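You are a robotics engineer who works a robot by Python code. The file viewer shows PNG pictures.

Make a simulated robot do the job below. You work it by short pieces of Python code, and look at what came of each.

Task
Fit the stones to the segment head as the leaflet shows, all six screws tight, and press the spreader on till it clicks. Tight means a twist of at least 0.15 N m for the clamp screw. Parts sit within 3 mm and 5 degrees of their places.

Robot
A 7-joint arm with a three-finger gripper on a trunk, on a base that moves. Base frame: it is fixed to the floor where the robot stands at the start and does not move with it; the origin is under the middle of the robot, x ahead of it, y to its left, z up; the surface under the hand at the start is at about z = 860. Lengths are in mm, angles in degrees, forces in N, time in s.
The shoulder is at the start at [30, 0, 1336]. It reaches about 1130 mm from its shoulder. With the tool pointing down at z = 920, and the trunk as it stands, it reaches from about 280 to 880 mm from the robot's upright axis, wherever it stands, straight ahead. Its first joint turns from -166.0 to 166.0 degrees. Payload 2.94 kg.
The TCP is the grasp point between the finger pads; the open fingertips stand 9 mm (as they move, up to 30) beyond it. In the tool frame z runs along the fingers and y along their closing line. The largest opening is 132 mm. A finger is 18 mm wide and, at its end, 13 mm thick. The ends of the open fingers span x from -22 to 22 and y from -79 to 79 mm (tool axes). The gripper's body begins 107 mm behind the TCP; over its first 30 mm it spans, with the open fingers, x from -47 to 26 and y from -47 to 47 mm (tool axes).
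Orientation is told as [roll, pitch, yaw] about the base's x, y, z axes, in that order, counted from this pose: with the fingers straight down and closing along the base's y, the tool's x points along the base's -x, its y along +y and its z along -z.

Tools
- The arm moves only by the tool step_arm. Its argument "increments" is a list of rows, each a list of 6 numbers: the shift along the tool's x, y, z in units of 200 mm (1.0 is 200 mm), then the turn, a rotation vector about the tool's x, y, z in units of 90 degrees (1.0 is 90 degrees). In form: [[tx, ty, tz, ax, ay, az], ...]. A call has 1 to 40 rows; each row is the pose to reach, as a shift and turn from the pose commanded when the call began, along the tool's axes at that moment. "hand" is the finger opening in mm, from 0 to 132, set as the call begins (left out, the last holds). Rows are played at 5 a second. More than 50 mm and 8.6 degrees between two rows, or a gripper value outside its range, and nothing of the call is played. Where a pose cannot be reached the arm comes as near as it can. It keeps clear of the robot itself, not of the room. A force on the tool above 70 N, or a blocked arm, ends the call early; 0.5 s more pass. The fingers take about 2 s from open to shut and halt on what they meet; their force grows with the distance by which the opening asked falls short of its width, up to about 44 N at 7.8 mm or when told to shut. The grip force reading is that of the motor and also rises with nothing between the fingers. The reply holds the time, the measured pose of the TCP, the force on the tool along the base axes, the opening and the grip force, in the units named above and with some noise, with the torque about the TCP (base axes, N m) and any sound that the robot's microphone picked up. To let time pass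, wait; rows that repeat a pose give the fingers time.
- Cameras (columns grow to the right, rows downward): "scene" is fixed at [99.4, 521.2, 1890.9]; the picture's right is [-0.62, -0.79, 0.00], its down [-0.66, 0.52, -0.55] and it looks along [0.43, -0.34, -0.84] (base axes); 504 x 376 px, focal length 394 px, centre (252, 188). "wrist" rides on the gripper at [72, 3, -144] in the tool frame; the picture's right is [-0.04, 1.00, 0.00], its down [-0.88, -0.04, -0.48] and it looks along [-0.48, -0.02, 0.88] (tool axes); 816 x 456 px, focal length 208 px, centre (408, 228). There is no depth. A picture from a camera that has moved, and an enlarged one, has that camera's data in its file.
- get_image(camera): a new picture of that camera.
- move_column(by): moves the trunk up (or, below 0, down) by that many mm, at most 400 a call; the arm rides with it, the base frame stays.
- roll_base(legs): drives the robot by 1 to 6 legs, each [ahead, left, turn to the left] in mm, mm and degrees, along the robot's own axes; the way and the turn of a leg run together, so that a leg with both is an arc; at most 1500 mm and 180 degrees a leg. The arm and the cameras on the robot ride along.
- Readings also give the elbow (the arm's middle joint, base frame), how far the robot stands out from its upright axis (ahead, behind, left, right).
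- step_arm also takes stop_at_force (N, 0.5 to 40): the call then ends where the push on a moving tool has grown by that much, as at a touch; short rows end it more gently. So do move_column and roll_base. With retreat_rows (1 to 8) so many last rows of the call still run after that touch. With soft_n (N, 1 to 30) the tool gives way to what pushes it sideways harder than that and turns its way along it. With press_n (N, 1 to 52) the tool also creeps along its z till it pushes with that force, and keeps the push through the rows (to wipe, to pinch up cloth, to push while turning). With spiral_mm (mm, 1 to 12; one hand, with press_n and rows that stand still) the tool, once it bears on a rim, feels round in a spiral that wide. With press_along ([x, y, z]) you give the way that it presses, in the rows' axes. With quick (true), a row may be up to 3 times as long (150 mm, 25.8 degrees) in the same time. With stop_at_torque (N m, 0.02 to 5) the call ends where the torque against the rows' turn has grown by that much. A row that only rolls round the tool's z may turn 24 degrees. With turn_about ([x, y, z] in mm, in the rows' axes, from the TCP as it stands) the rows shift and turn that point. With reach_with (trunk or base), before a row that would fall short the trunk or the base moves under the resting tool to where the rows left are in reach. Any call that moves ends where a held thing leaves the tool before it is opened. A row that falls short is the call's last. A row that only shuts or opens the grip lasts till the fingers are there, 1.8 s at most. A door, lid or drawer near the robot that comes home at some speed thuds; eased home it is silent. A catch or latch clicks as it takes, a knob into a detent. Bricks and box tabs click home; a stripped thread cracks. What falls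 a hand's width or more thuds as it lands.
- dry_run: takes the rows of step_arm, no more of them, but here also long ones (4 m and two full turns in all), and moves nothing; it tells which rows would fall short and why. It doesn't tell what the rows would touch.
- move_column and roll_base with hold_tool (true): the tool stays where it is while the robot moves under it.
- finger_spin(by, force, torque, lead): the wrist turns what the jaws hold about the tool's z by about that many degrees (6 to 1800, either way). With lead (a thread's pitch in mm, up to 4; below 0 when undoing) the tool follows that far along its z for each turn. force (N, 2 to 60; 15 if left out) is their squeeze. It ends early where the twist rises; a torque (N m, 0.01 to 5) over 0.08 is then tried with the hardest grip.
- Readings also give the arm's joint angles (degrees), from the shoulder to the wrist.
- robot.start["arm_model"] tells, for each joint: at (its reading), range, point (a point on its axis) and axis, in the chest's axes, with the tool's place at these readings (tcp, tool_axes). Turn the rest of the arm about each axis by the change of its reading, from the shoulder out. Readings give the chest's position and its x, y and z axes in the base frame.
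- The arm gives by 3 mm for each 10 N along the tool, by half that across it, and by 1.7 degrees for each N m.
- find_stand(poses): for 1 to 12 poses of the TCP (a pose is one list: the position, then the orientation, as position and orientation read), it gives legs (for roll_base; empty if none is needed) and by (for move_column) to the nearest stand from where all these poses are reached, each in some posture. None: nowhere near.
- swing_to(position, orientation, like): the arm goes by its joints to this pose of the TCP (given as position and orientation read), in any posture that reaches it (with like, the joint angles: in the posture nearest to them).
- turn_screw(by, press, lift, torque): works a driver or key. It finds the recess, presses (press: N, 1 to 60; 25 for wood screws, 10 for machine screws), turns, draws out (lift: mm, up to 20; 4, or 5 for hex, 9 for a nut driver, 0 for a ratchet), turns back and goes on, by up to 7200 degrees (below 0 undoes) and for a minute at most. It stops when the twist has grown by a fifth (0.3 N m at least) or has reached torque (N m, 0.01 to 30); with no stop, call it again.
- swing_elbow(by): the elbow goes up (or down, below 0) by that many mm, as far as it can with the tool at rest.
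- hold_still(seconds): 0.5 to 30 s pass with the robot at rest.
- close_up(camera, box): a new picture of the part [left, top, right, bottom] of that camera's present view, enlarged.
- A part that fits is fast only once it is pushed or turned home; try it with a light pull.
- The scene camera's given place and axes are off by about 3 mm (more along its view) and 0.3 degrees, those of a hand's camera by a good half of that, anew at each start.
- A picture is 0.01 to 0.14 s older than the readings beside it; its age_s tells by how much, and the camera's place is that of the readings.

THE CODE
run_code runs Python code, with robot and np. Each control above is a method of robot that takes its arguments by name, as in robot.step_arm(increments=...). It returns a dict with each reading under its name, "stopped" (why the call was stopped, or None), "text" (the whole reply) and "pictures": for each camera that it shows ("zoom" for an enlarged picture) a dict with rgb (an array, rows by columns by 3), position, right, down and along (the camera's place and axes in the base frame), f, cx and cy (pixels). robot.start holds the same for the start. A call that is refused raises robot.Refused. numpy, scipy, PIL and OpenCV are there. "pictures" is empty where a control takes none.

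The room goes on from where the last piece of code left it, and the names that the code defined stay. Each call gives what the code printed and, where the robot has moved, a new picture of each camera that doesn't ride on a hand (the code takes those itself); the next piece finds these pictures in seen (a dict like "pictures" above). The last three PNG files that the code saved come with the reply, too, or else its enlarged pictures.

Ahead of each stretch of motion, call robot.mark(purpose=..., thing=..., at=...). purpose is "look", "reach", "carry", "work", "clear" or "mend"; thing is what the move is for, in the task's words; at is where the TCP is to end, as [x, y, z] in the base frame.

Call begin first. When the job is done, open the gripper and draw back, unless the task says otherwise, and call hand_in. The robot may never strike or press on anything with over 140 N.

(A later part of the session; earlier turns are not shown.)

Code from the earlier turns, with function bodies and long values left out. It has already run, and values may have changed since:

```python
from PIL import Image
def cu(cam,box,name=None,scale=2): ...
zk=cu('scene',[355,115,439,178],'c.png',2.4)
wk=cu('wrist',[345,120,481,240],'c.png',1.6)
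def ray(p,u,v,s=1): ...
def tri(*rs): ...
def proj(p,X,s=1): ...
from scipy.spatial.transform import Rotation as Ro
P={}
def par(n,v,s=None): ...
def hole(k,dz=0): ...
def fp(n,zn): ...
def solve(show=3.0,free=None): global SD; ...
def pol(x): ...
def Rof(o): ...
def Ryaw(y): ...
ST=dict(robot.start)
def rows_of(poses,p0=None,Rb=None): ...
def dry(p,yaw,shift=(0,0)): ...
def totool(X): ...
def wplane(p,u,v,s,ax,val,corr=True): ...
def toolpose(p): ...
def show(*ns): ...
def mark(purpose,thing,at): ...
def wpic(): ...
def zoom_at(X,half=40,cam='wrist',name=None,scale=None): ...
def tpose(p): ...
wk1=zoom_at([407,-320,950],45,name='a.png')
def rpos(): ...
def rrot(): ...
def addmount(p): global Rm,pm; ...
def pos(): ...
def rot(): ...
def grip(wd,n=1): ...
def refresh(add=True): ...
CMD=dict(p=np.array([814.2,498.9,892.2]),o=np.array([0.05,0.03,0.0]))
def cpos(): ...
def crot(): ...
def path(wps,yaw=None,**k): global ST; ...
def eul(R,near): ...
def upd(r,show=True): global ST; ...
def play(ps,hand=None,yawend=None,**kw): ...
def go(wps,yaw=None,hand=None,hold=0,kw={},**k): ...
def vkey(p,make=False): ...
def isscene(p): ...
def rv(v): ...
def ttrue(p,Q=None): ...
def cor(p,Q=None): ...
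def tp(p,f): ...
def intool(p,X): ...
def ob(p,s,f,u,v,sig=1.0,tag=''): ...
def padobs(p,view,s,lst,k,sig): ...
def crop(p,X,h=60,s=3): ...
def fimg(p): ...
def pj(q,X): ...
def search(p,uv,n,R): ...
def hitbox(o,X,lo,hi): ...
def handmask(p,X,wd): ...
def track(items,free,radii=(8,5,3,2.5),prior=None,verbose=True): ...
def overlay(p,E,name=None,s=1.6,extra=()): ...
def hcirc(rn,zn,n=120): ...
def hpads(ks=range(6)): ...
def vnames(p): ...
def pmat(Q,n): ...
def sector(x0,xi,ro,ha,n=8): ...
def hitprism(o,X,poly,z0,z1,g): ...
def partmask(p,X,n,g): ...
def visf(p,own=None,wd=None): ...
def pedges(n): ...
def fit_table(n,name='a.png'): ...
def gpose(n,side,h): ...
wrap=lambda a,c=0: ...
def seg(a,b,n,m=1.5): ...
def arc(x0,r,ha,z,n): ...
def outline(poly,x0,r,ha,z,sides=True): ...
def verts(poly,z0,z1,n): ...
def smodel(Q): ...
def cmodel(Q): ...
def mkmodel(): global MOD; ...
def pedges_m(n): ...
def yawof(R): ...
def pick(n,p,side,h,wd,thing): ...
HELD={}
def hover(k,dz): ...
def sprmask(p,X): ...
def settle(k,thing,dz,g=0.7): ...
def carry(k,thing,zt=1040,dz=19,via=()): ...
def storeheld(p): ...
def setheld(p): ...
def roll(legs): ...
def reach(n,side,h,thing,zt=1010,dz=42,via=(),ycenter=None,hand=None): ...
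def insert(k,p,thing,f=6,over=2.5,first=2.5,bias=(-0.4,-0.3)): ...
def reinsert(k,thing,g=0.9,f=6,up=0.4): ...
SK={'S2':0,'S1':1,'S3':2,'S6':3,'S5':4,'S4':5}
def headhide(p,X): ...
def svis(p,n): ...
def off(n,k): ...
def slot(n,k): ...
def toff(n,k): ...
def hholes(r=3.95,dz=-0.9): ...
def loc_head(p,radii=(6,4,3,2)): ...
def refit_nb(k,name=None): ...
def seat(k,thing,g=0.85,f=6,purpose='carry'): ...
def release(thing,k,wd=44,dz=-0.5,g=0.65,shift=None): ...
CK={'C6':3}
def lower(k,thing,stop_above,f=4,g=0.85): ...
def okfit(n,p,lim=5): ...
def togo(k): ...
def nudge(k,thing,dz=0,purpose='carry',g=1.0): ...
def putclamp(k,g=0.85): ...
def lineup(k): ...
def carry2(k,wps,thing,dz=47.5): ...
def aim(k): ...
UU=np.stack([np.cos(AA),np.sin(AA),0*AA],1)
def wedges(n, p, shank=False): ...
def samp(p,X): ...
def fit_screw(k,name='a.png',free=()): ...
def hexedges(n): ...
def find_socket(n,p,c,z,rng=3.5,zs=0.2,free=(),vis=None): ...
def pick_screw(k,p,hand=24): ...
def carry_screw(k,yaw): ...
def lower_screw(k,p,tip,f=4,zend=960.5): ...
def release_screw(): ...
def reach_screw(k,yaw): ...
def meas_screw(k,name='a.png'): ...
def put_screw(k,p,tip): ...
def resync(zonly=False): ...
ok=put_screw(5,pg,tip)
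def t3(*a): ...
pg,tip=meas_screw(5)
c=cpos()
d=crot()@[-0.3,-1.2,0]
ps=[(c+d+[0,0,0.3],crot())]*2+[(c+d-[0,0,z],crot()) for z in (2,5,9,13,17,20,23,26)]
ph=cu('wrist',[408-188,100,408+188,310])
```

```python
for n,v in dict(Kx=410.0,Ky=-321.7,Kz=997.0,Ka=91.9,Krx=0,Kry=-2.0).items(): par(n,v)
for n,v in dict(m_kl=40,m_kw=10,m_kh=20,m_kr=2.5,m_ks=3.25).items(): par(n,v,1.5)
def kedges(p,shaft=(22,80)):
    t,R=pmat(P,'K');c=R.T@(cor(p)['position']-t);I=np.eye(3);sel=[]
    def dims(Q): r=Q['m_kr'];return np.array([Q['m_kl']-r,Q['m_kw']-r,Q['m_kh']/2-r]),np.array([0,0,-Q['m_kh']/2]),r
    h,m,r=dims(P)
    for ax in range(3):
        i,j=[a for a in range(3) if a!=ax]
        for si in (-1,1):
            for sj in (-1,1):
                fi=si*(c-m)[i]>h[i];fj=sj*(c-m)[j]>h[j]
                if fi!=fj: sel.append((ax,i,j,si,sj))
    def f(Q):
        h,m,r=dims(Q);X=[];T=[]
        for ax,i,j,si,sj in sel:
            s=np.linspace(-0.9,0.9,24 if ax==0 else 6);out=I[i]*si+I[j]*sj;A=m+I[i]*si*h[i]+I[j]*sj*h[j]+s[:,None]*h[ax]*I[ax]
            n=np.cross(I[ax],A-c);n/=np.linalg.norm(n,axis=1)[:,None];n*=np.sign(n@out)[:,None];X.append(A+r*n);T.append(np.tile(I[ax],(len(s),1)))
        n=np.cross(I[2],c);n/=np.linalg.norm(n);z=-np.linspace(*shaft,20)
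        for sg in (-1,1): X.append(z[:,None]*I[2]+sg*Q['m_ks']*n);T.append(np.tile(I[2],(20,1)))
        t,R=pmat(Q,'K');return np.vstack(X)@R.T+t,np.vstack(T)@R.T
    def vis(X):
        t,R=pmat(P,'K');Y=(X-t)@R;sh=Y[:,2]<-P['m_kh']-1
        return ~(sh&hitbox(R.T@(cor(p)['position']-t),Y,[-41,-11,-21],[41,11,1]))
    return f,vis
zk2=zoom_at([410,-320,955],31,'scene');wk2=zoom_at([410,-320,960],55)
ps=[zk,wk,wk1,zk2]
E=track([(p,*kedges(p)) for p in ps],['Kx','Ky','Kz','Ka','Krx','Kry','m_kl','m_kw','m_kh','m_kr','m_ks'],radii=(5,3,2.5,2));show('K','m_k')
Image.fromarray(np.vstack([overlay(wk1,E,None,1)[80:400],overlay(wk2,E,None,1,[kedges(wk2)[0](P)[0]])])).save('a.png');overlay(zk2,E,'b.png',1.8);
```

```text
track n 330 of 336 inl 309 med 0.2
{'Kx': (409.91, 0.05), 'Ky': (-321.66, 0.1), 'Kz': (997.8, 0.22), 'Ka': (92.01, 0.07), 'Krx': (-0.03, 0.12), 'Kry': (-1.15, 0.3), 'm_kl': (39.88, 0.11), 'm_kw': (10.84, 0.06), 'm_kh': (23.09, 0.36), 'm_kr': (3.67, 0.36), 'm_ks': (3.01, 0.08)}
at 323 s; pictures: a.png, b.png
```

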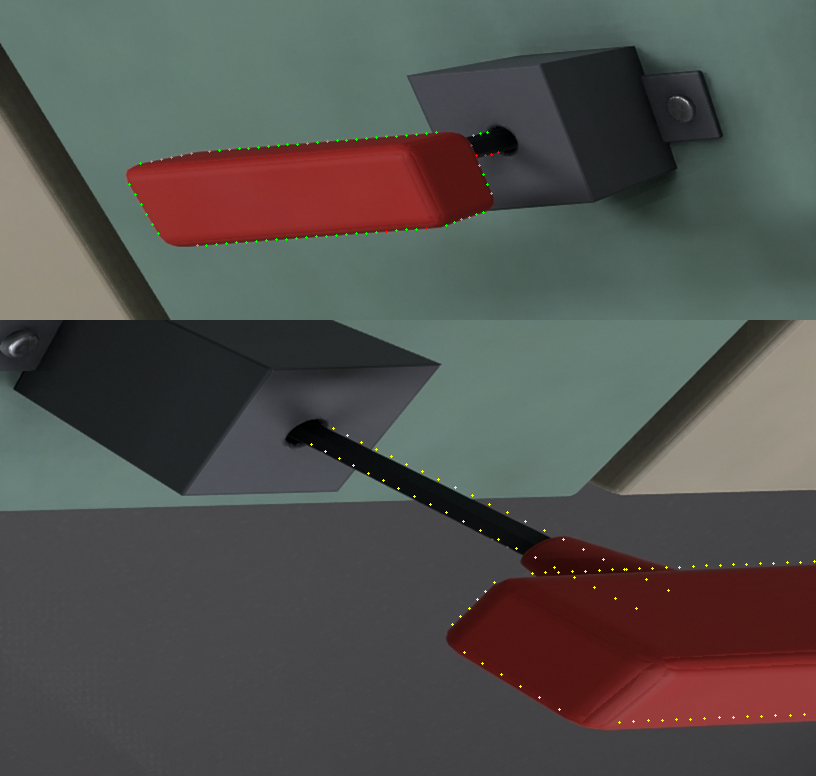

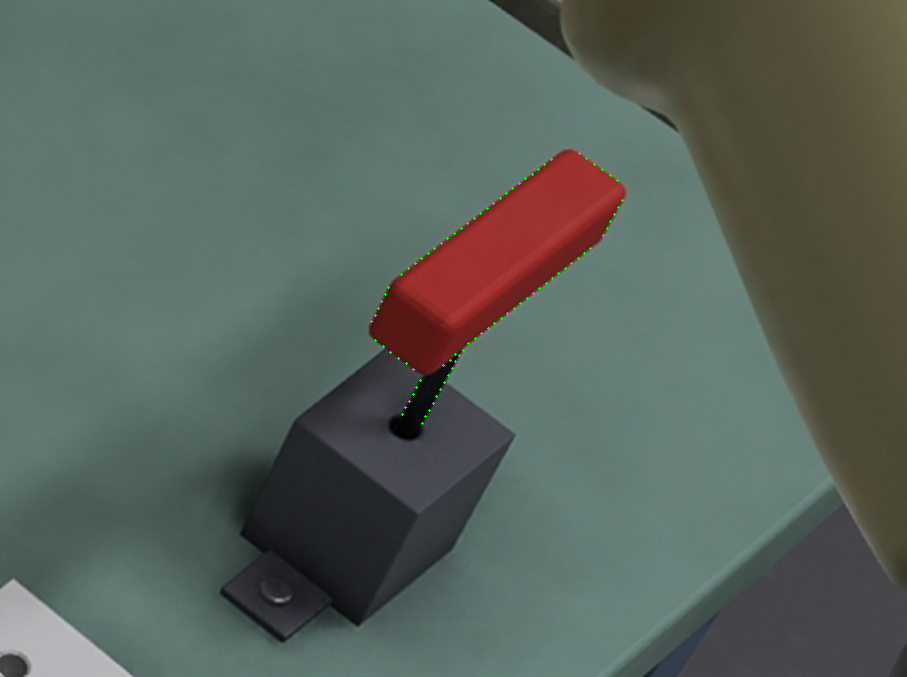

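```python
ps=[zk,wk,wk1,zk2,wk2]
E=track([(p,*kedges(p,(40,80))) for p in ps],['Kx','Ky','Kz','Ka','Krx','Kry','m_kl','m_kw','m_kh','m_kr','m_ks']+vnames(wk2),radii=(8,5,3,2.5,2),prior={n:(P[n],0.3 if '_p' in n else 0.06) for n in vnames(wk2)});show('K','m_k')
overlay(wk2,E,'a.png',1.3)
t,R=pmat(P,'K');print(t,R[:,2],[t-R[:,2]*d for d in (82,134)])
```

```text
track n 429 of 429 inl 412 med 0.23
{'Kx': (409.87, 0.04), 'Ky': (-321.62, 0.09), 'Kz': (998.07, 0.15), 'Ka': (92.02, 0.06), 'Krx': (-0.08, 0.07), 'Kry': (-1.17, 0.1), 'm_kl': (39.72, 0.11), 'm_kw': (10.76, 0.05), 'm_kh': (23.64, 0.21), 'm_kr': (3.37, 0.28), 'm_ks': (2.94, 0.03)}
[ 409.87 -321.62  998.07] [-0.   -0.02  1.  ] [array([ 409.92, -319.94,  916.08]), array([ 409.96, -318.87,  864.09])]
at 323 s; pictures: a.png
```

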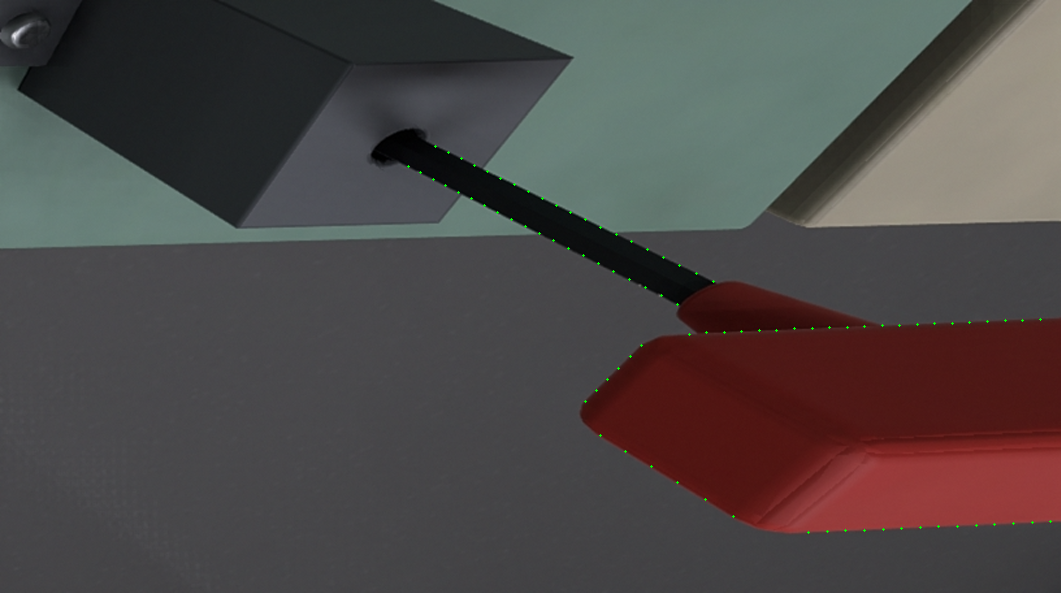

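```python
release_screw()
t,R=pmat(P,'K');Rg=np.stack([R[:,0],-R[:,1],-R[:,2]],1);og=eul(Rg,-88);print(og);KEY0=(t.copy(),R.copy())
g=t+R[:,2]*42;c=cpos();mark('reach','key',g)
go([[c[0],c[1],1030],[g[0],g[1],1062],g],Rend=og,rnd=28,hold=2,turn=(0.14,0.92),hand=24)
pk=zoom_at(t,75)
E=track([(pk,kedges(pk,(40,80))[0],lambda X,v=kedges(pk)[1]:v(X)&~handmask(pk,X,ST['gripper_width']))],vnames(pk),radii=(10,6,4,2.5,2))
print('true-cmd',ttrue(pk)[0]-cpos(),eul(ttrue(pk)[1],-88)-CMD['o'],'key in tool',intool(pk,t),intool(pk,t-134*R[:,2]));overlay(pk,E,'a.png',1.3);
```

```text
t 324.1 cmd [485.51   7.38 965.51] [   0.    0. -178.] read-cmd [-0.51  0.32  0.49] cam-cmd [-1.1  -0.27  0.38] [-0.27 -0.05  0.24] F [-0.4, -0.9, -0.1] T [0.03, 0.01, -0.03] w 23.7 0.0 stop None
    mean force: [0.14, 0.02, -0.17] | joint angles: [25.4, 21.5, 44.1, 92.0, 0.6, 22.4, 152.1]
[  0.08   1.17 -87.98]
t 328.5 cmd [ 409.85 -322.48 1040.06] [  0.08   1.17 -87.98] read-cmd [ 1.15 -2.22 -1.36] cam-cmd [ 0.54 -1.11 -1.4 ] [-0.18  0.33  0.02] F [0.9, -0.5, 0.8] T [-0.03, 0.0, 0.01] w 23.7 0.0 stop None
    mean force: [0.0, -0.02, -0.19] | joint angles: [55.6, 34.5, 30.7, 71.0, 1.1, 44.8, 31.9]
track n 72 of 72 inl 69 med 0.09
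true-cmd [ 0.9  -0.71 -1.97] [-0.18  0.34  0.04] key in tool [ 0.54 -0.75 40.05] [ -0.26  -0.33 174.04]
at 329 s; pictures: scene, a.png
```

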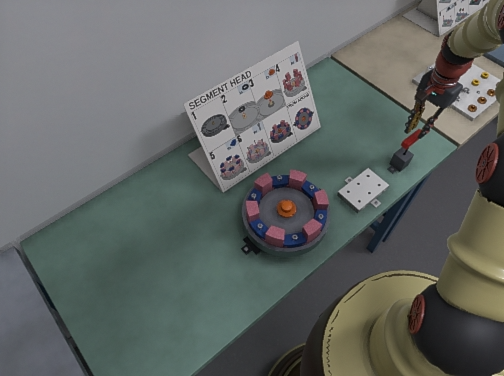

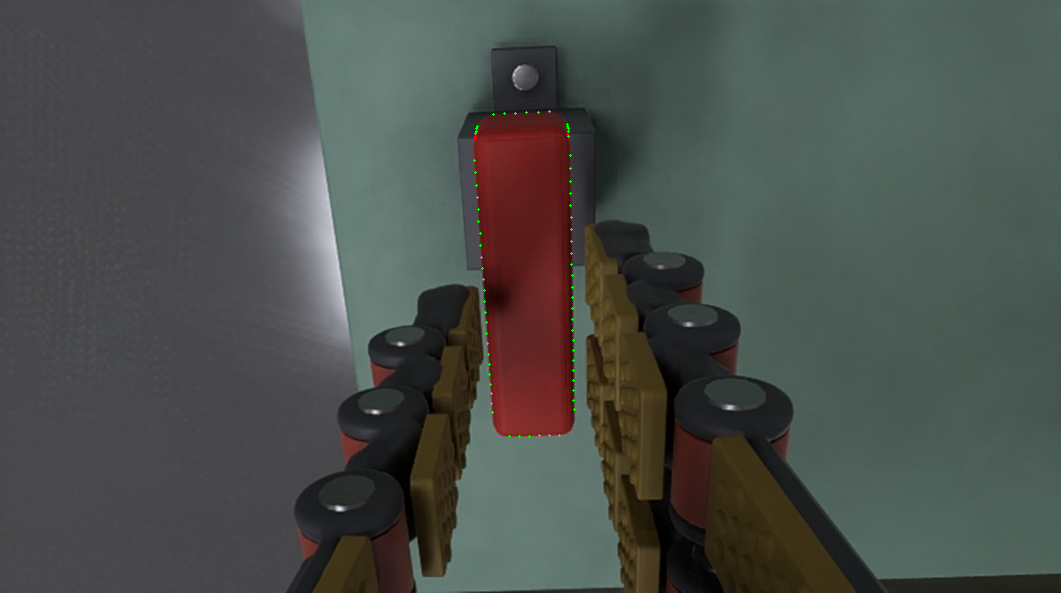

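```python
o,Rt=ttrue(pk);d=(t+R[:,2]*3)-o;dR=Ro.from_rotvec(0.7*Ro.from_matrix(Rg@Rt.T).as_rotvec()).as_matrix();Rn=dR@crot();c=cpos()
mark('reach','key',c+d)
ps=[(c+d*[1,1,0]*g1+d*[0,0,1]*g2,Rn) for g1,g2 in ((.2,0.02),(.3,.06),(.4,.12),(.5,.2),(.6,.38),(.75,.62),(.9,.85),(1,.97),(1,1),(1,1))]
play(ps,hand=36);grip(0)
KGRIP=(cpos(),CMD['o'].copy())
pk2=zoom_at(t,85)
def fitkey(p,name='a.png'):
    o,Rt=ttrue(p);fr=['Kx','Ky','Kz','Ka','Krx','Kry']
    E=track([(p,kedges(p,(40,80))[0],lambda X,v=kedges(p)[1]:v(X)&~handmask(p,X,ST['gripper_width']+3))],fr,radii=(8,5,3,2),prior={n:(P[n],s) for n,s in zip(fr,(1.5,1.5,1.5,1,.3,1))})
    t,R=pmat(P,'K');print('key top',intool(p,t),'tip',intool(p,t-134*R[:,2]),'sd',[round(float(SD[n]),2) for n in fr]);overlay(p,E,name,1.3)
fitkey(pk2)
```

```text
t 330.7 cmd [ 408.97 -320.97 1003.04] [  0.2    0.93 -88.01] read-cmd [ 1.53 -0.53 -0.54] cam-cmd [-0.48 -1.92 -0.89] [0.05 0.24 0.1 ] F [0.2, 0.0, -0.7] T [0.02, 0.03, 0.02] w 35.9 0.0 stop None
    joint angles: [55.7, 36.8, 32.1, 70.4, 1.4, 41.3, 31.6]
t 332.1 cmd [ 408.97 -320.97 1003.04] [  0.2    0.93 -88.01] read-cmd [ 1.33 -0.93 -0.44] cam-cmd [-0.69 -2.27 -0.85] [-0.04  0.29  0.1 ] F [0.3, -0.8, -0.7] T [0.01, 0.04, 0.02] w 22.1 44.2 stop None
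    mean force: [-0.23, 0.02, 0.09] | joint angles: [55.7, 36.9, 32.0, 70.3, 1.3, 41.4, 31.6]
track n 71 of 72 inl 59 med 0.24
key top [-0.83  0.04  3.92] tip [  0.01   0.11 137.92] sd [0.05, 0.19, 0.44, 0.11, 0.29, 0.72]
at 332 s; pictures: scene, a.png
```

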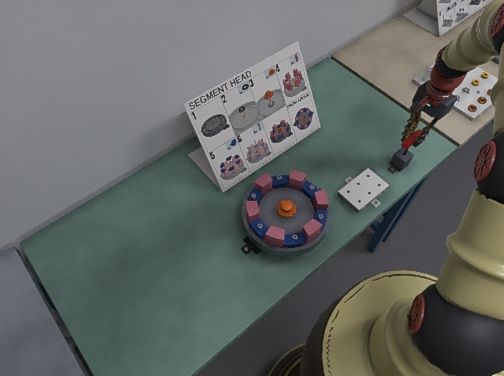

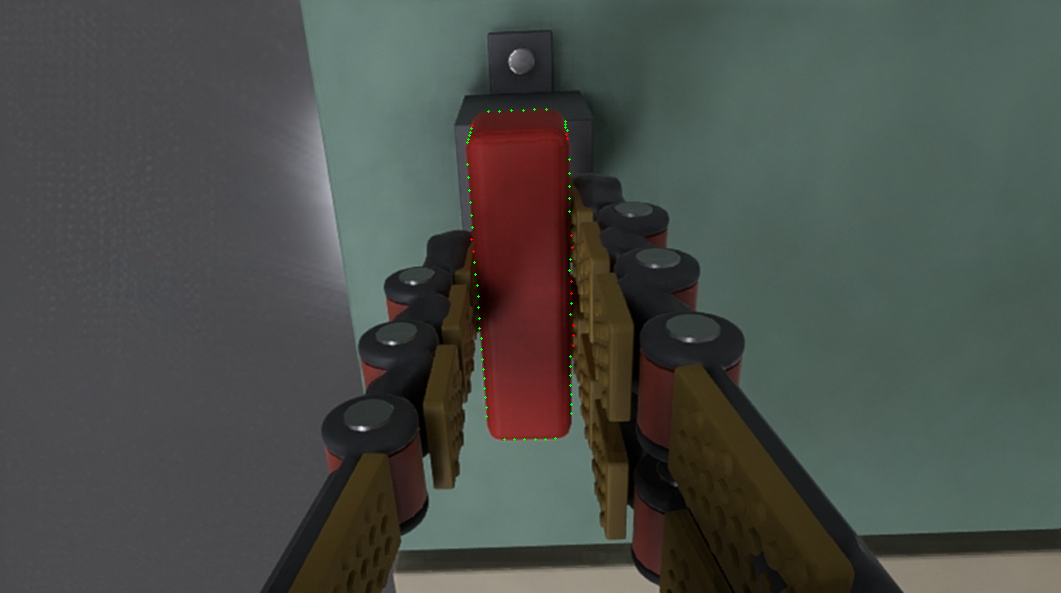

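```python
c=cpos();Rc=crot();h=hole(5)(P);g=np.array([h[0],h[1],1097.]);mark('carry','key',g)
ps=[(c-Rc[:,2]*z,Rc) for z in (3,10,22,38,58)];keep=CMD['p'];CMD['p']=ps[-1][0]
ps+=path([[ps[-1][0][0],ps[-1][0][1],1122],[g[0],g[1],1122],g],37,rnd=30,turn=(0.05,0.95),ease=2);CMD['p']=keep
play(ps+[ps[-1]]*2);HELD.clear()
ph=cu('wrist',[408-150,110,408+150,278]);ph0=ph
def keymask(p,X):
    o,R=ttrue(p);return hitbox(R.T@(cor(p)['position']-o),(X-o)@R,[-43,-13,2],[42,13,30])
_handmask=handmask
def handmask(p,X,wd): return _handmask(p,X,wd)|(keymask(p,X) if HOLDKEY else False)
HOLDKEY=True
E=loc_head(ph);print(ttrue(ph)[0]-cpos(),eul(ttrue(ph)[1],37)-CMD['o']);overlay(ph,E,'a.png',1.3)
zt_=zoom_at(g-[0,0,115],31,'scene');o,R=ttrue(ph)
overlay(zt_,[],'b.png',2.4,[np.array([o+R@[0,0,z] for z in range(60,150,10)])]);
```

```text
t 337.8 cmd [ 483.92    7.62 1097.  ] [ 0.  0. 37.] read-cmd [ 0.78 -0.12  0.3 ] cam-cmd [-1.27 -0.82  0.29] [-0.07  0.19  0.2 ] F [0.6, -0.4, -0.3] T [-0.03, 0.01, -0.01] w 22.1 43.6 stop None
    mean force: [-0.02, 0.14, -1.09] | joint angles: [25.4, 8.6, 38.6, 97.7, -0.1, 35.0, -62.1]
track n 431 of 434 inl 398 med 0.19
[-0.12  0.82  1.28] [-0.08  0.17  0.07]
at 338 s; pictures: scene, a.png, b.png
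```

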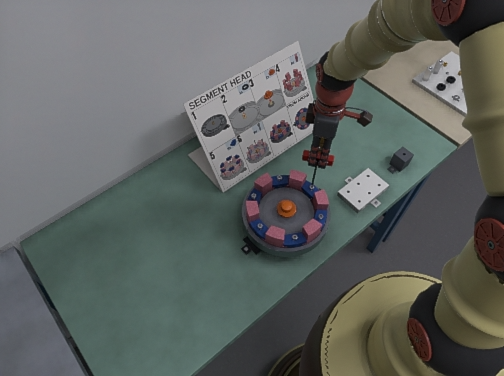

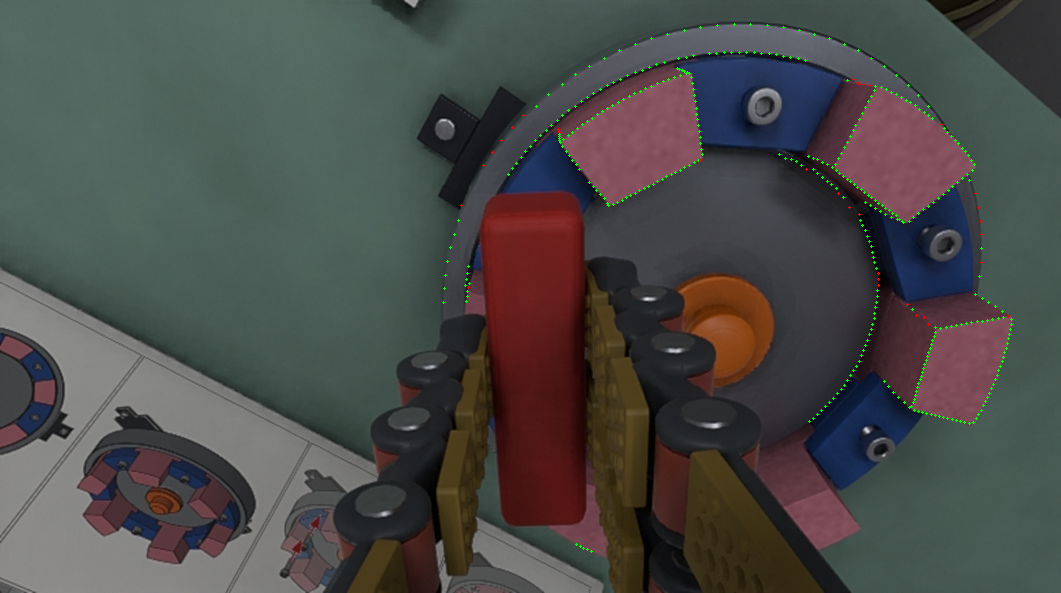

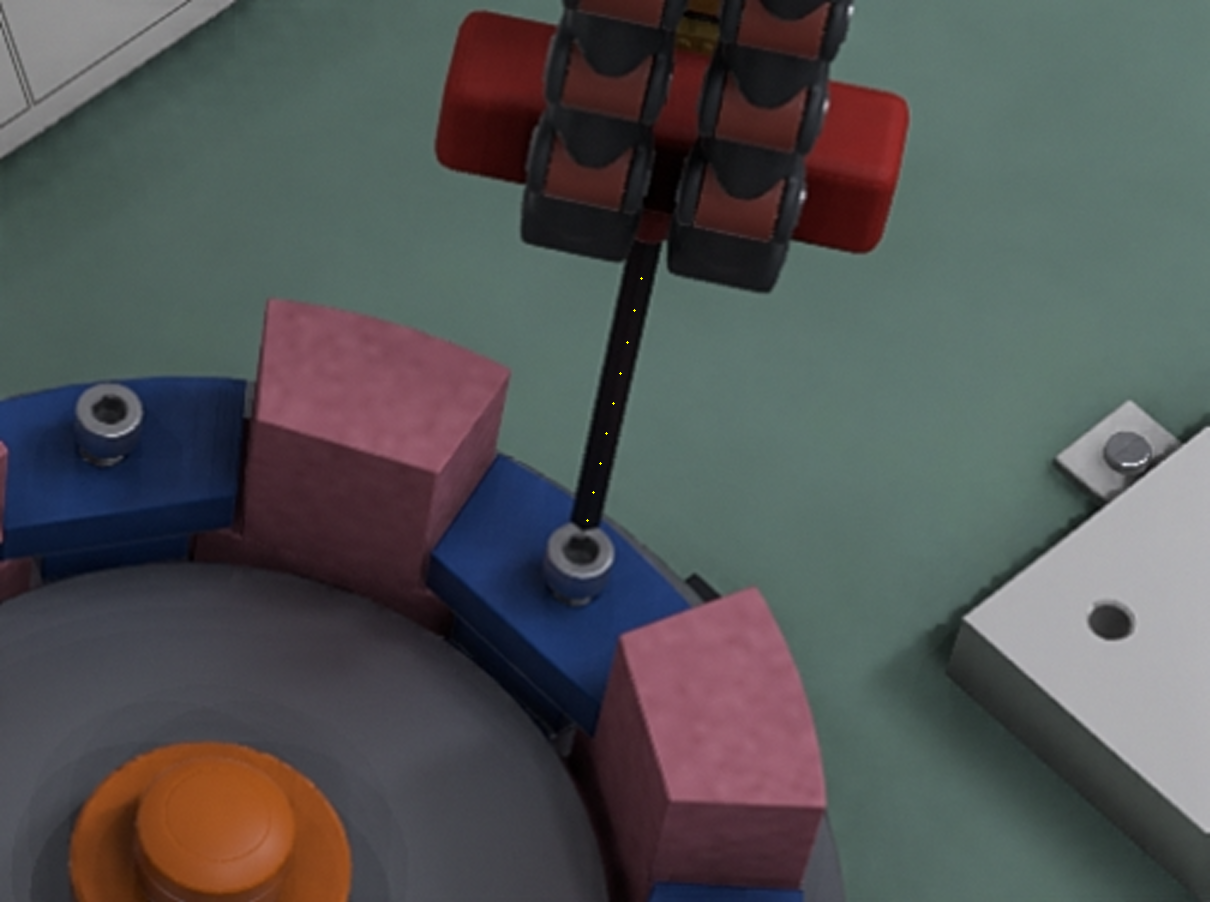

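```python
TIP=np.array([0,0,139.3]);ZH=947.3
zall=cu('scene',[243,178,327,241]);SOCK={}
for k in range(6):
    E=find_socket(f'V{k}',zall,hole(k)(P),ZH,rng=2.4,zs=0.01);SOCK[k]=pmat(P,f'V{k}')[0];print(k,SOCK[k]-hole(k)(P))
overlay(zall,[],'a.png',2.2,[SOCK[k]+UU[::2]*3.74 for k in range(6)]);
```

```text
Traceback (most recent call last):
  File "code109", line 4, in <module>
    E=find_socket(f'V{k}',zall,hole(k)(P),ZH,rng=2.4,zs=0.01);SOCK[k]=pmat(P,f'V{k}')[0];print(k,SOCK[k]-hole(k)(P))
  File "code86", line 10, in find_socket
    return track([(p,hexedges(n),vis)],[n+'x',n+'y',n+'z',*free],radii=(2.5,2,2),prior={n+'z':(z,zs)})
  File "code30", line 45, in track
    r=least_squares(res,[P[n] for n in free],x_scale='jac',max_nfev=15);P.update(zip(free,map(float,r.x)))
  File "code30", line 43, in res
    r=np.concatenate(out);k=max(R/5,0.5);r=np.sign(r)*k*np.sqrt(np.log1p((r/k)**2))/0.9
ValueError: need at least one array to concatenate
at 338 s; pictures: 720_zoom.png
```

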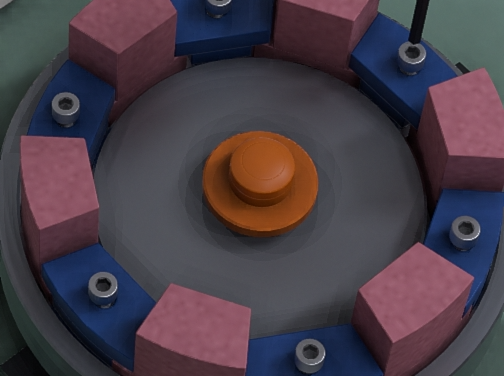

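```python
def sock(k,z=None):
    p=zoom_at(hole(k,35)(P),31,'scene');z=z or ZH;h=hole(k)(P)
    g=np.arange(-2.6,2.61,0.1);G=np.array([(h[0]+a,h[1]+b,z) for a in g for b in g])
    an=samp(p,G[:,None]+(UU*4.9)[None]);di=samp(p,G[:,None]+(UU*2.9)[None]);b=G[(an.mean(1)-di.mean(1)-0.5*an.std(1)).argmax()]
    u,v=proj(cor(p),b).astype(int);im=overlay(p,[],None,5,[b+UU[::2]*3.74,b+UU[::2]*6.4])[(v-22)*5:(v+22)*5,(u-20)*5:(u+20)*5]
    return b,im
ims=[]
for k in range(6): SOCK[k],im=sock(k);ims.append(im);print(k,(SOCK[k]-hole(k)(P))[:2])
Image.fromarray(np.hstack(ims)).save('a.png')
```

```text
0 [-0.2  0.2]
1 [-0.2  0.1]
2 [-0.4  0.2]
3 [-0.3  0.3]
4 [-0.2  0.3]
5 [-0.4  0.3]
at 338 s; pictures: a.png
```

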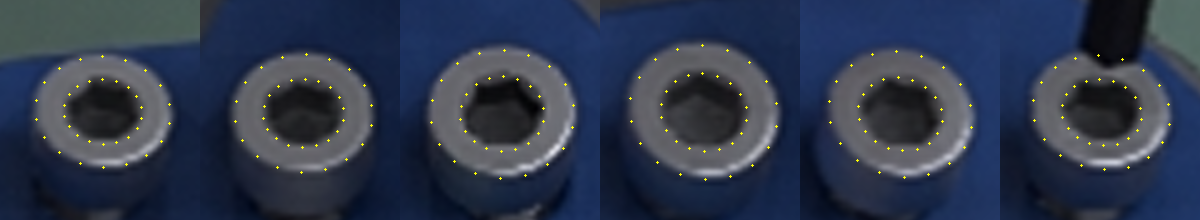

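```python
ZH=946.8
def tipdown(k,ph,above=5):
    o,R=ttrue(ph);tw=o+R@TIP;d=np.r_[hole(k)(P)[:2],ZH+above]-tw;print('tip shift',d);mark('work','clamp screw',cpos()+d)
    go([cpos()+d],vmax=5,ease=1,hold=1)
def turn(k,by=2400,torque=0.35):
    mark('work','clamp screw',cpos()-[0,0,12]);t0=ST['clock']
    r=robot.turn_screw(by=by,press=10,lift=5,torque=torque);upd(r);print(r['text'])
    return r
tipdown(5,ph);r=turn(5)
zt_=zoom_at(hole(5,60)(P),31,'scene','b.png',2);pk3=cu('wrist',[408-188,100,408+188,310],'a.png',1.2)
```

```text
tip shift [ 0.32 -0.41 -7.18]
t 338.6 cmd [ 484.24    7.21 1089.82] [ 0.  0. 37.] read-cmd [ 0.26 -0.11  0.78] cam-cmd [ 1.   -0.33 -0.43] [-0.03  0.19  0.1 ] F [0.4, 0.5, -1.0] T [-0.01, -0.04, 0.02] w 22.1 43.4 stop None
    joint angles: [25.4, 9.2, 39.0, 97.5, -0.1, 34.1, -62.0]
t 397.5 cmd [ 484.24    7.21 1089.82] [ 0.  0. 37.] read-cmd [-1.54 -1.61 -3.22] cam-cmd [-2.16 -2.14 -2.88] [ -0.66   0.74 164.99] F [0.7, 0.4, -0.3] T [0.03, 0.0, 0.03] w 22.1 43.7 stop None
    joint angles: [26.3, 9.5, 39.0, 97.7, 2.0, 33.6, 130.4] | turned: 111.0
clock: 397.5
position: [482.7, 5.6, 1086.6]
orientation: [-0.7, 0.8, -157.9]
wrist_force: [0.7, 0.4, -0.3]
torque: [0.03, 0.0, 0.03]
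gripper_width: 22.1
grasp_force: 43.7
joint angles: [26.3, 9.5, 39.0, 97.7, 2.0, 33.6, 130.4]
elbow: [238.1, 118.8, 1678.6]
trunk travel left (down, up): [-404.0, 136.0]
robot x, y, heading: [-2.0, 218.3, 0.5]
stands out: [575.0, 270.0, 272.0, 282.0]
chest position: [5.0, 219.8, 1339.2]
chest axes: [[1.0, 0.0057, -0.0041], [-0.0057, 1.0, 0.0008], [0.0041, -0.0007, 1.0]]
turned: 111.0
at 398 s; pictures: scene, b.png, a.png
```

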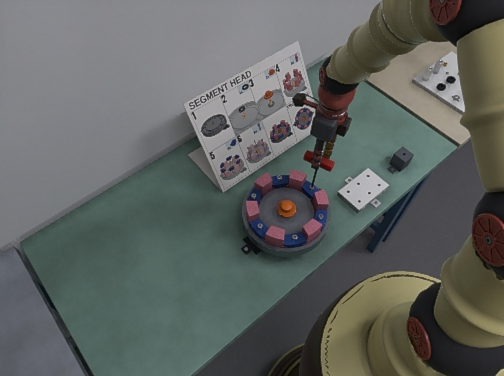

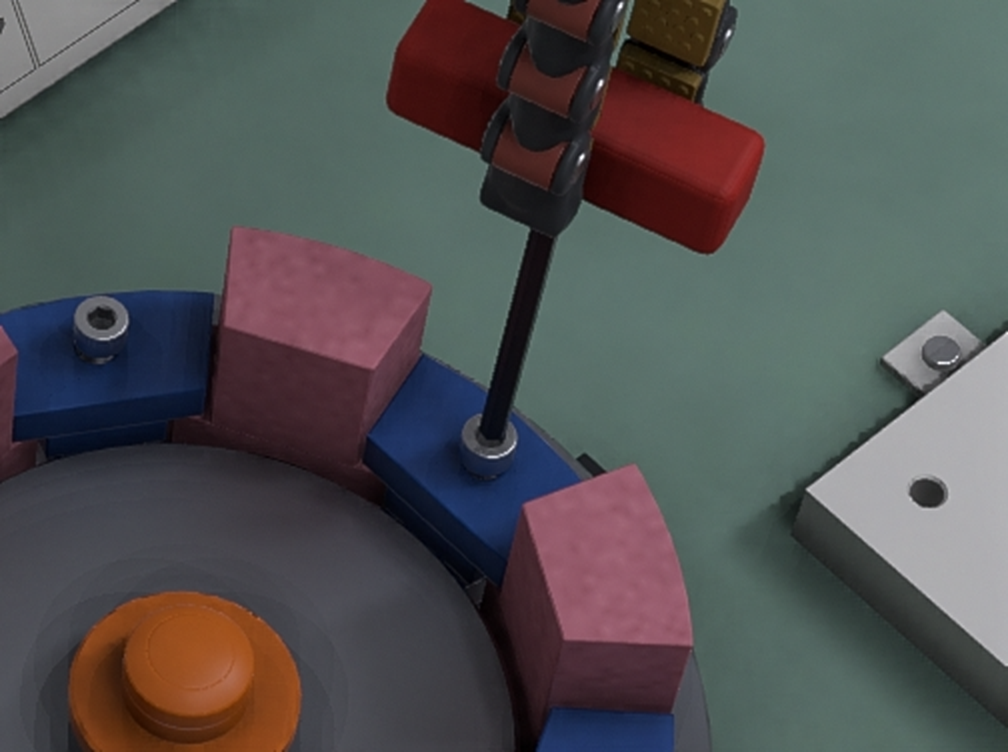

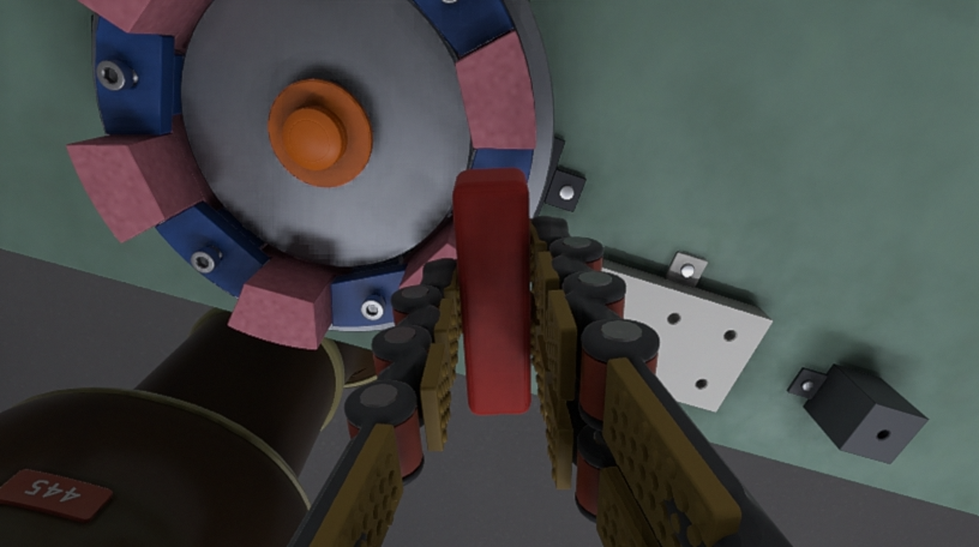

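```python
CMD['p']=(pos()+rpos())/2;CMD['o']=(eul(rot(),-158)+eul(rrot(),-158))/2;print(CMD)
print({k:v for k,v in r.items() if k not in ('text','pictures')}.keys())
ph=cu('wrist',[408-150,110,408+150,278]);E=loc_head(ph);o,R=ttrue(ph);print(o,eul(R,-158),'tip',o+R@TIP-hole(5)(P)*[1,1,0])
def setkey(p,rel=None):
    o,Rt=ttrue(p);t=o+Rt@[-0.8,0,3.9];Rk=Rt@np.diag([1.,-1,-1]);a=np.degrees(np.arctan2(Rk[1,0],Rk[0,0]))
    e=np.degrees(Ro.from_matrix(Ro.from_euler('z',-a,degrees=True).as_matrix()@Rk).as_rotvec())
    for k,v in zip(('x','y','z','a','rx','ry'),(*t,a,e[0],e[1])): P['K'+k]=float(v)
HOLDKEY=False;pk=zoom_at(o,85);setkey(pk);fitkey(pk);HOLDKEY=True
def headview(k,zs,name='b.png',extra=()):
    p=zoom_at(hole(k,35)(P),31,'scene');ims=[]
    for z in zs:
        b=np.r_[hole(k)(P)[:2],z];u,v=proj(cor(p),hole(k,33)(P)).astype(int)
        ims.append(overlay(p,[],None,6,[b+UU[::2]*6.4-[0,0,.5],*extra])[(v-35)*6:(v+30)*6,(u-24)*6:(u+24)*6])
    Image.fromarray(np.hstack(ims)).save(name)
headview(5,(946.8,945.3,943.8,942.5),extra=[o+R@TIP+UU[::4]*3.2])
```

```text
{'p': array([ 482.39,    5.34, 1086.77]), 'o': array([  -0.68,    0.77, -157.95])}
dict_keys(['stopped', 'clock', 'position', 'orientation', 'wrist_force', 'torque', 'gripper_width', 'grasp_force', 'joint angles', 'elbow', 'trunk travel left (down, up)', 'robot x, y, heading', 'stands out', 'chest position', 'chest axes', 'turned'])
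track n 361 of 361 inl 335 med 0.27
[ 482.13    6.5  1086.62] [  -0.67    0.79 -158.07] tip [ -0.61   1.1  947.34]
track n 72 of 72 inl 65 med 0.2
key top [-0.95  0.16  4.01] tip [ -0.21   0.19 138.01] sd [0.16, 0.08, 0.43, 0.11, 0.28, 0.71]
at 398 s; pictures: a.png, b.png
```

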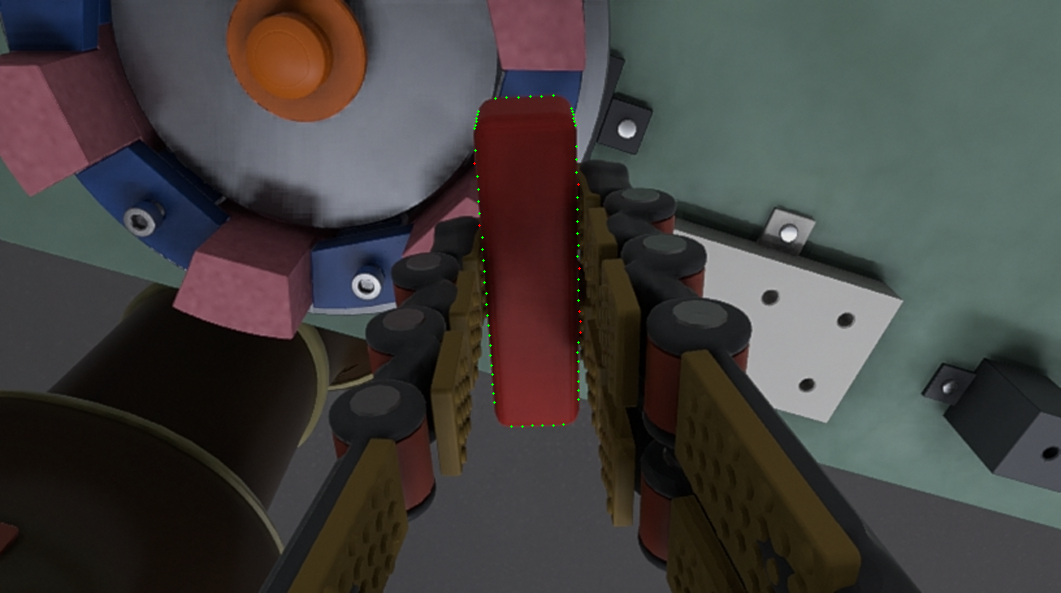

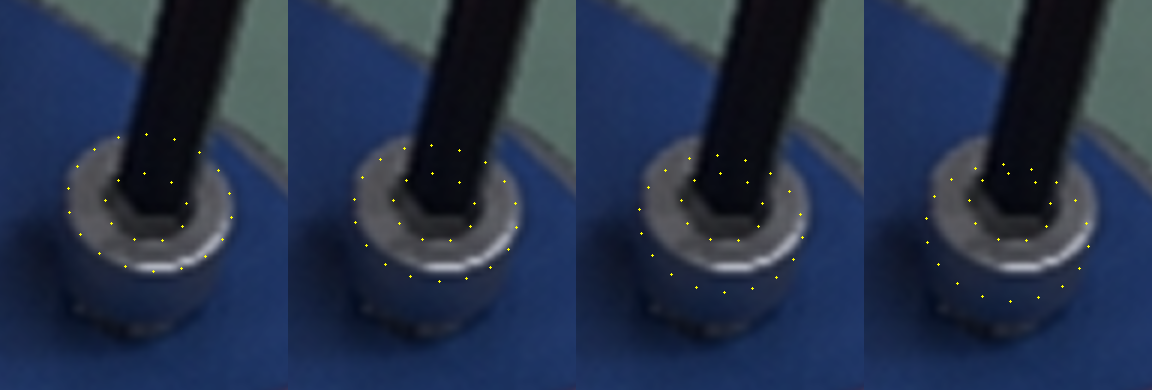

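```python
TIP=np.array([-0.1,1.0,137.8]);ZS={k:946.7 for k in range(6)};ZS[5]=946.4
def loc():
    ph=cu('wrist',[408-150,110,408+150,278]);vn=vnames(ph);v0=visf(ph);vis=lambda X:v0(X)&~sprmask(ph,X)
    it=[(ph,hcirc('hro','hzo',180),vis),(ph,hcirc('hrp','hzp',180),vis),(ph,hcirc('hri','hzi',240),vis)]+[(ph,pedges(n),svis(ph,n)) for n in list(SK)+list(CK)]
    track(it,vn,radii=(6,4,3,2),verbose=False);return ttrue(ph)
def tipoff(k,show=True):
    o,R=loc();d=o+R@TIP-np.r_[hole(k)(P)[:2],ZS[k]]
    if show: print('tip off',d,'tilt',eul(R,CMD['o'][2])[:2],'true-cmd',o-cpos(),'j7',ST['joint angles'][6])
    return d,o,R
def rollrows(ang,step=23.5,ease=True):
    n=int(np.ceil(abs(ang)/step));w=np.ones(n)
    if ease and n>3: n+=1;w=np.ones(n);w[0]=w[-1]=0.5
    return np.cumsum(w)/w.sum()*ang
def rolled(p,R,angs): return [(p,R@rv([0,0,np.radians(a)])) for a in angs]
def tipview(k,name='b.png'):
    o,R=loc();p=zoom_at(hole(k,35)(P),31,'scene');u,v=proj(cor(p),hole(k,35)(P)).astype(int)
    Image.fromarray(overlay(p,[],None,6,[np.r_[hole(k)(P)[:2],ZS[k]-.5]+UU[::2]*6.4,o+R@TIP+UU[::4]*3.2])[(v-35)*6:(v+30)*6,(u-35)*6:(u+35)*6]).save(name)
d,o,R=tipoff(5)
y0=CMD['o'][2];Rl=Ryaw(y0);Rend=Ryaw(y0+240)
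pn=cpos()+(np.r_[hole(5)(P)[:2],ZS[5]+2.5]-Rend@TIP-o);mark('work','clamp screw',pn)
play([(pn+[0,0,0.5],Rl)]+rolled(pn+[0,0,0.5],Rl,rollrows(-240))+[(pn,Rend)]*2)
d,o,R=tipoff(5);tipview(5)
```

```text
tip off [-0.3   0.11  2.53] tilt [-0.66  0.82] true-cmd [-0.28  1.16 -0.05] j7 130.4
t 400.6 cmd [ 485.18    6.22 1086.75] [ 0.    0.   82.05] read-cmd [ 3.12 -0.52 -0.25] cam-cmd [ 1.36  0.86 -0.68] [ 0.33 -0.04 -0.39] F [0.1, 0.0, -0.4] T [0.0, 0.01, 0.01] w 22.1 44.2 stop None
    joint angles: [25.4, 10.4, 38.2, 97.3, -0.1, 34.1, -106.6]
tip off [ 1.4  -0.31  2.71] tilt [0.33 0.07] true-cmd [1.92 0.89 0.15] j7 -106.6
at 401 s; pictures: scene, b.png
```

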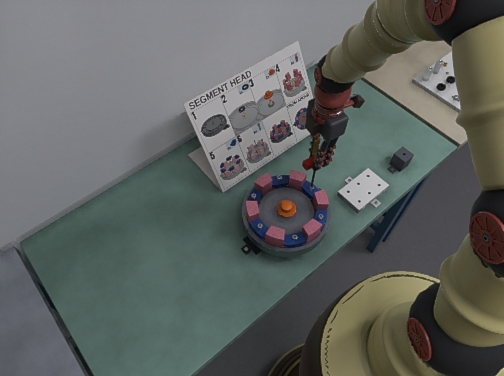

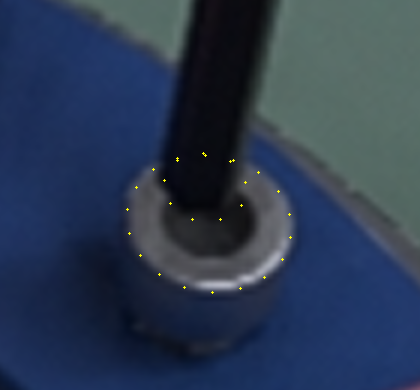

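```python
def centre(k,above=1.2,tol=0.45,tries=3,first=None):
    for i in range(tries):
        d=first if (i==0 and first is not None) else tipoff(k)[0]
        if np.linalg.norm(d[:2])<tol and i>0 or (np.linalg.norm(d[:2])<tol and d[2]<3): return d
        s=-d*0.85;s[2]=above-d[2];play([(cpos()+s,crot())]*3)
    return tipoff(k)[0]
d=centre(5,first=d)
c=cpos();play([(c-[0,0,z],crot()) for z in (2,4,6,8,10)],stop_at_force=4)
d,o,R=tipoff(5);tipview(5)
```

```text
t 401.6 cmd [ 483.99    6.49 1085.24] [ 0.    0.   82.05] read-cmd [ 1.21  0.71 -0.24] cam-cmd [0.25 0.37 0.56] [0.35 0.01 0.02] F [-0.5, 0.4, -0.7] T [-0.03, 0.02, 0.02] w 22.1 44.2 stop None
    mean force: [-0.1, 0.06, -0.82] | joint angles: [25.4, 10.5, 38.4, 97.4, -0.1, 33.9, -107.0]
tip off [-0.1   0.3   1.16] tilt [0.32 0.05] true-cmd [1.59 1.2  0.12] j7 -107.0
t 403.1 cmd [ 483.99    6.49 1075.24] [ 0.    0.   82.05] read-cmd [2.51 0.61 5.06] cam-cmd [1.01 0.54 2.7 ] [0.62 0.3  0.03] F [-0.7, -1.6, -1.0] T [-0.18, 0.1, 0.0] w 22.1 43.9 stop stopped in row 5: the force on the tool changed by as much as was asked; the commanded pose now lies on the row's line, as far along as the tool got
    joint angles: [25.2, 11.0, 38.6, 97.2, -0.7, 33.5, -106.3] | stopped in row 5: the force on the tool changed by as much as was asked; the commanded pose now lies on the row's line, as far along as the tool got
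    resync [ 483.99    6.49 1079.12]
tip off [-0.49 -0.1  -4.13] tilt [0.6  0.31] true-cmd [1.94 1.34 0.93] j7 -106.3
at 403 s; pictures: scene, b.png
```

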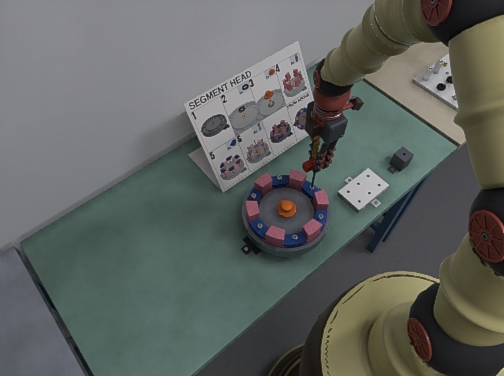

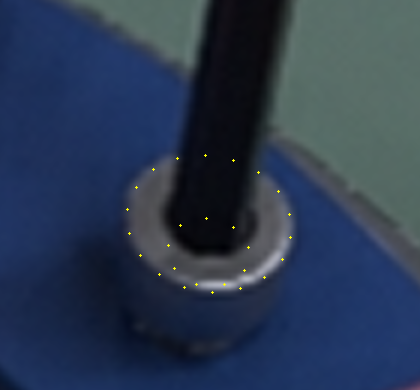

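```python
def stroke(ang,step=23.5,press=5,tq=0.2,pre=1,post=0):
    c=cpos();R=crot();y0=CMD['o'][2];j0=ST['joint angles'][6];ps=[(c,R)]*pre+rolled(c,R,rollrows(ang,step));ps+=[ps[-1]]*post
    r=robot.step_arm(increments=rows_of(ps,c,R),press_n=press,stop_at_torque=tq)
    CMD['o']=eul(ps[-1][1],y0-ang)
    upd(r)
    if r['stopped']: CMD['o'][2]=(eul(rot(),y0-(r['joint angles'][6]-j0))[2]+eul(rrot(),y0-(r['joint angles'][6]-j0))[2])/2
    CMD['p'][2]=(pos()[2]+rpos()[2])/2-0.3*(r['wrist_force'][2]+1)
    return r
r=stroke(265);d,o,R=tipoff(5);tipview(5)
```

```text
t 406.8 cmd [ 483.99    6.49 1079.12] [   0.      0.   -182.95] read-cmd [ 2.11 -0.29  0.08] cam-cmd [-0.02  0.3  -1.02] [-0.04 -0.43 -0.29] F [-1.1, -0.2, 3.5] T [0.0, 0.13, 0.0] w 22.1 44.1 stop None
    joint angles: [25.3, 11.1, 38.5, 97.3, -0.2, 33.3, 158.4]
tip off [ 0.19 -0.44 -5.36] tilt [-0.04 -0.42] true-cmd [1.28 1.53 1.54] j7 158.4
at 407 s; pictures: scene, b.png
```

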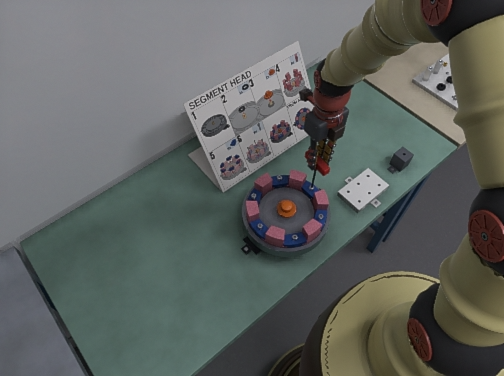

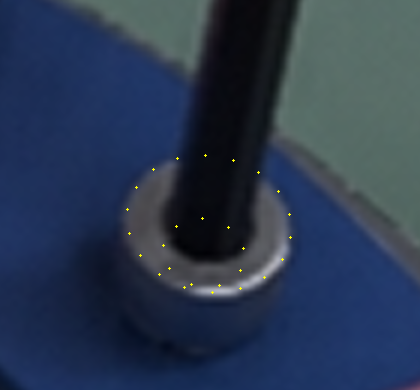

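```python
DEPTH=4.4;TURNED={k:0 for k in range(6)};TURNED[5]=376;XY={}
def update_head(k):
    d,o,R=tipoff(k);ZS[k]=ZS[k]+d[2]+DEPTH;print('   head top',round(ZS[k],2),'turned',round(TURNED[k]));return o,R
def rewind(k,ang=302):
    o,R=loc();c=cpos();Rc=Ryaw(CMD['o'][2]);up=ZS[k]+2.0-(o+R@TIP)[2]+0.3*max(ST['wrist_force'][2]+1,0)
    Re=Ryaw(CMD['o'][2]+ang);pn=c+[0,0,up]
    pn[:2]=XY[k] if k in XY else (c+Rc@TIP-Re@TIP)[:2]
    play([(c+[0,0,up*0.55],Rc),(c+[0,0,up],Rc),(np.r_[pn[:2],pn[2]+0.01],Rc)]+rolled(pn,Rc,rollrows(-ang))+[(pn,Re)])
def setin(k):
    d=tipoff(k)[0]
    if np.linalg.norm(d[:2])>1.0: d=centre(k,above=1.5,tol=0.7,first=d)
    c=cpos();s=-d*0.8;s[2]=0;XY[k]=(c+s)[:2]
    play([(c+s-[0,0,max(d[2]-1.2,0)],crot())]+[(c+s-[0,0,d[2]+z],crot()) for z in (0,2.5,5,7)],stop_at_force=3.5)
    CMD['p'][:2]=XY[k];d=tipoff(k)[0];return d[2]
def cycle(k,ang=302,**kw):
    rewind(k,ang);dz=setin(k)
    if dz>-2.5: print('NOT IN');return None
    j0=ST['joint angles'][6];r=stroke(ang,**kw);TURNED[k]+=ST['joint angles'][6]-j0-2;update_head(k);return r
update_head(5)
for i in range(2):
    r=cycle(5)
    if r is None or r['stopped']: break
tipview(5)
```

```text
tip off [ 0.19 -0.44 -5.35] tilt [-0.04 -0.42] true-cmd [1.27 1.52 1.54] j7 158.4
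   head top 945.45 turned 376
t 410.7 cmd [ 484.76    5.89 1085.05] [  0.     0.   119.05] read-cmd [ 1.84  1.51 -0.85] cam-cmd [ 1.04  2.23 -0.19] [ 0.38 -0.03 -0.03] F [0.3, 0.3, -0.3] T [0.0, 0.0, 0.01] w 22.1 43.4 stop None
    joint angles: [25.3, 10.9, 37.6, 97.9, -0.4, 33.5, -143.5]
tip off [ 0.96 -0.51  1.72] tilt [0.32 0.03] true-cmd [ 1.68  2.04 -0.09] j7 -143.5
t 411.3 cmd [ 483.95    6.33 1084.83] [  0.     0.   119.05] read-cmd [2.95 2.27 0.27] cam-cmd [ 0.99  2.22 -0.62] [ 0.39  0.02 -0.28] F [0.2, -0.6, -0.5] T [-0.02, 0.01, -0.02] w 22.1 44.2 stop None
    mean force: [0.08, 0.37, -0.92] | joint angles: [25.2, 10.7, 37.7, 98.1, -0.4, 33.4, -143.3]
tip off [-0.31  0.5   1.71] tilt [0.33 0.  ] true-cmd [1.28 2.57 0.11] j7 -143.3
t 412.7 cmd [ 484.19    5.93 1076.13] [  0.     0.   119.05] read-cmd [2.41 0.67 5.47] cam-cmd [0.86 0.72 5.69] [ 0.18 -0.06 -0.24] F [-0.4, -0.7, -1.6] T [0.06, -0.04, -0.01] w 22.1 44.1 stop stopped in row 4: the force on the tool changed by as much as was asked; the commanded pose now lies on the row's line, as far along as the tool got
    joint angles: [25.4, 11.0, 37.8, 98.0, -0.1, 33.1, -143.8] | stopped in row 4: the force on the tool changed by as much as was asked; the commanded pose now lies on the row's line, as far along as the tool got
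    resync [ 484.19    5.93 1081.71]
tip off [-0.31 -0.53 -1.27] tilt [ 0.22 -0.09] true-cmd [0.9  1.61 0.26] j7 -143.8
NOT IN
at 413 s; pictures: scene, b.png
```

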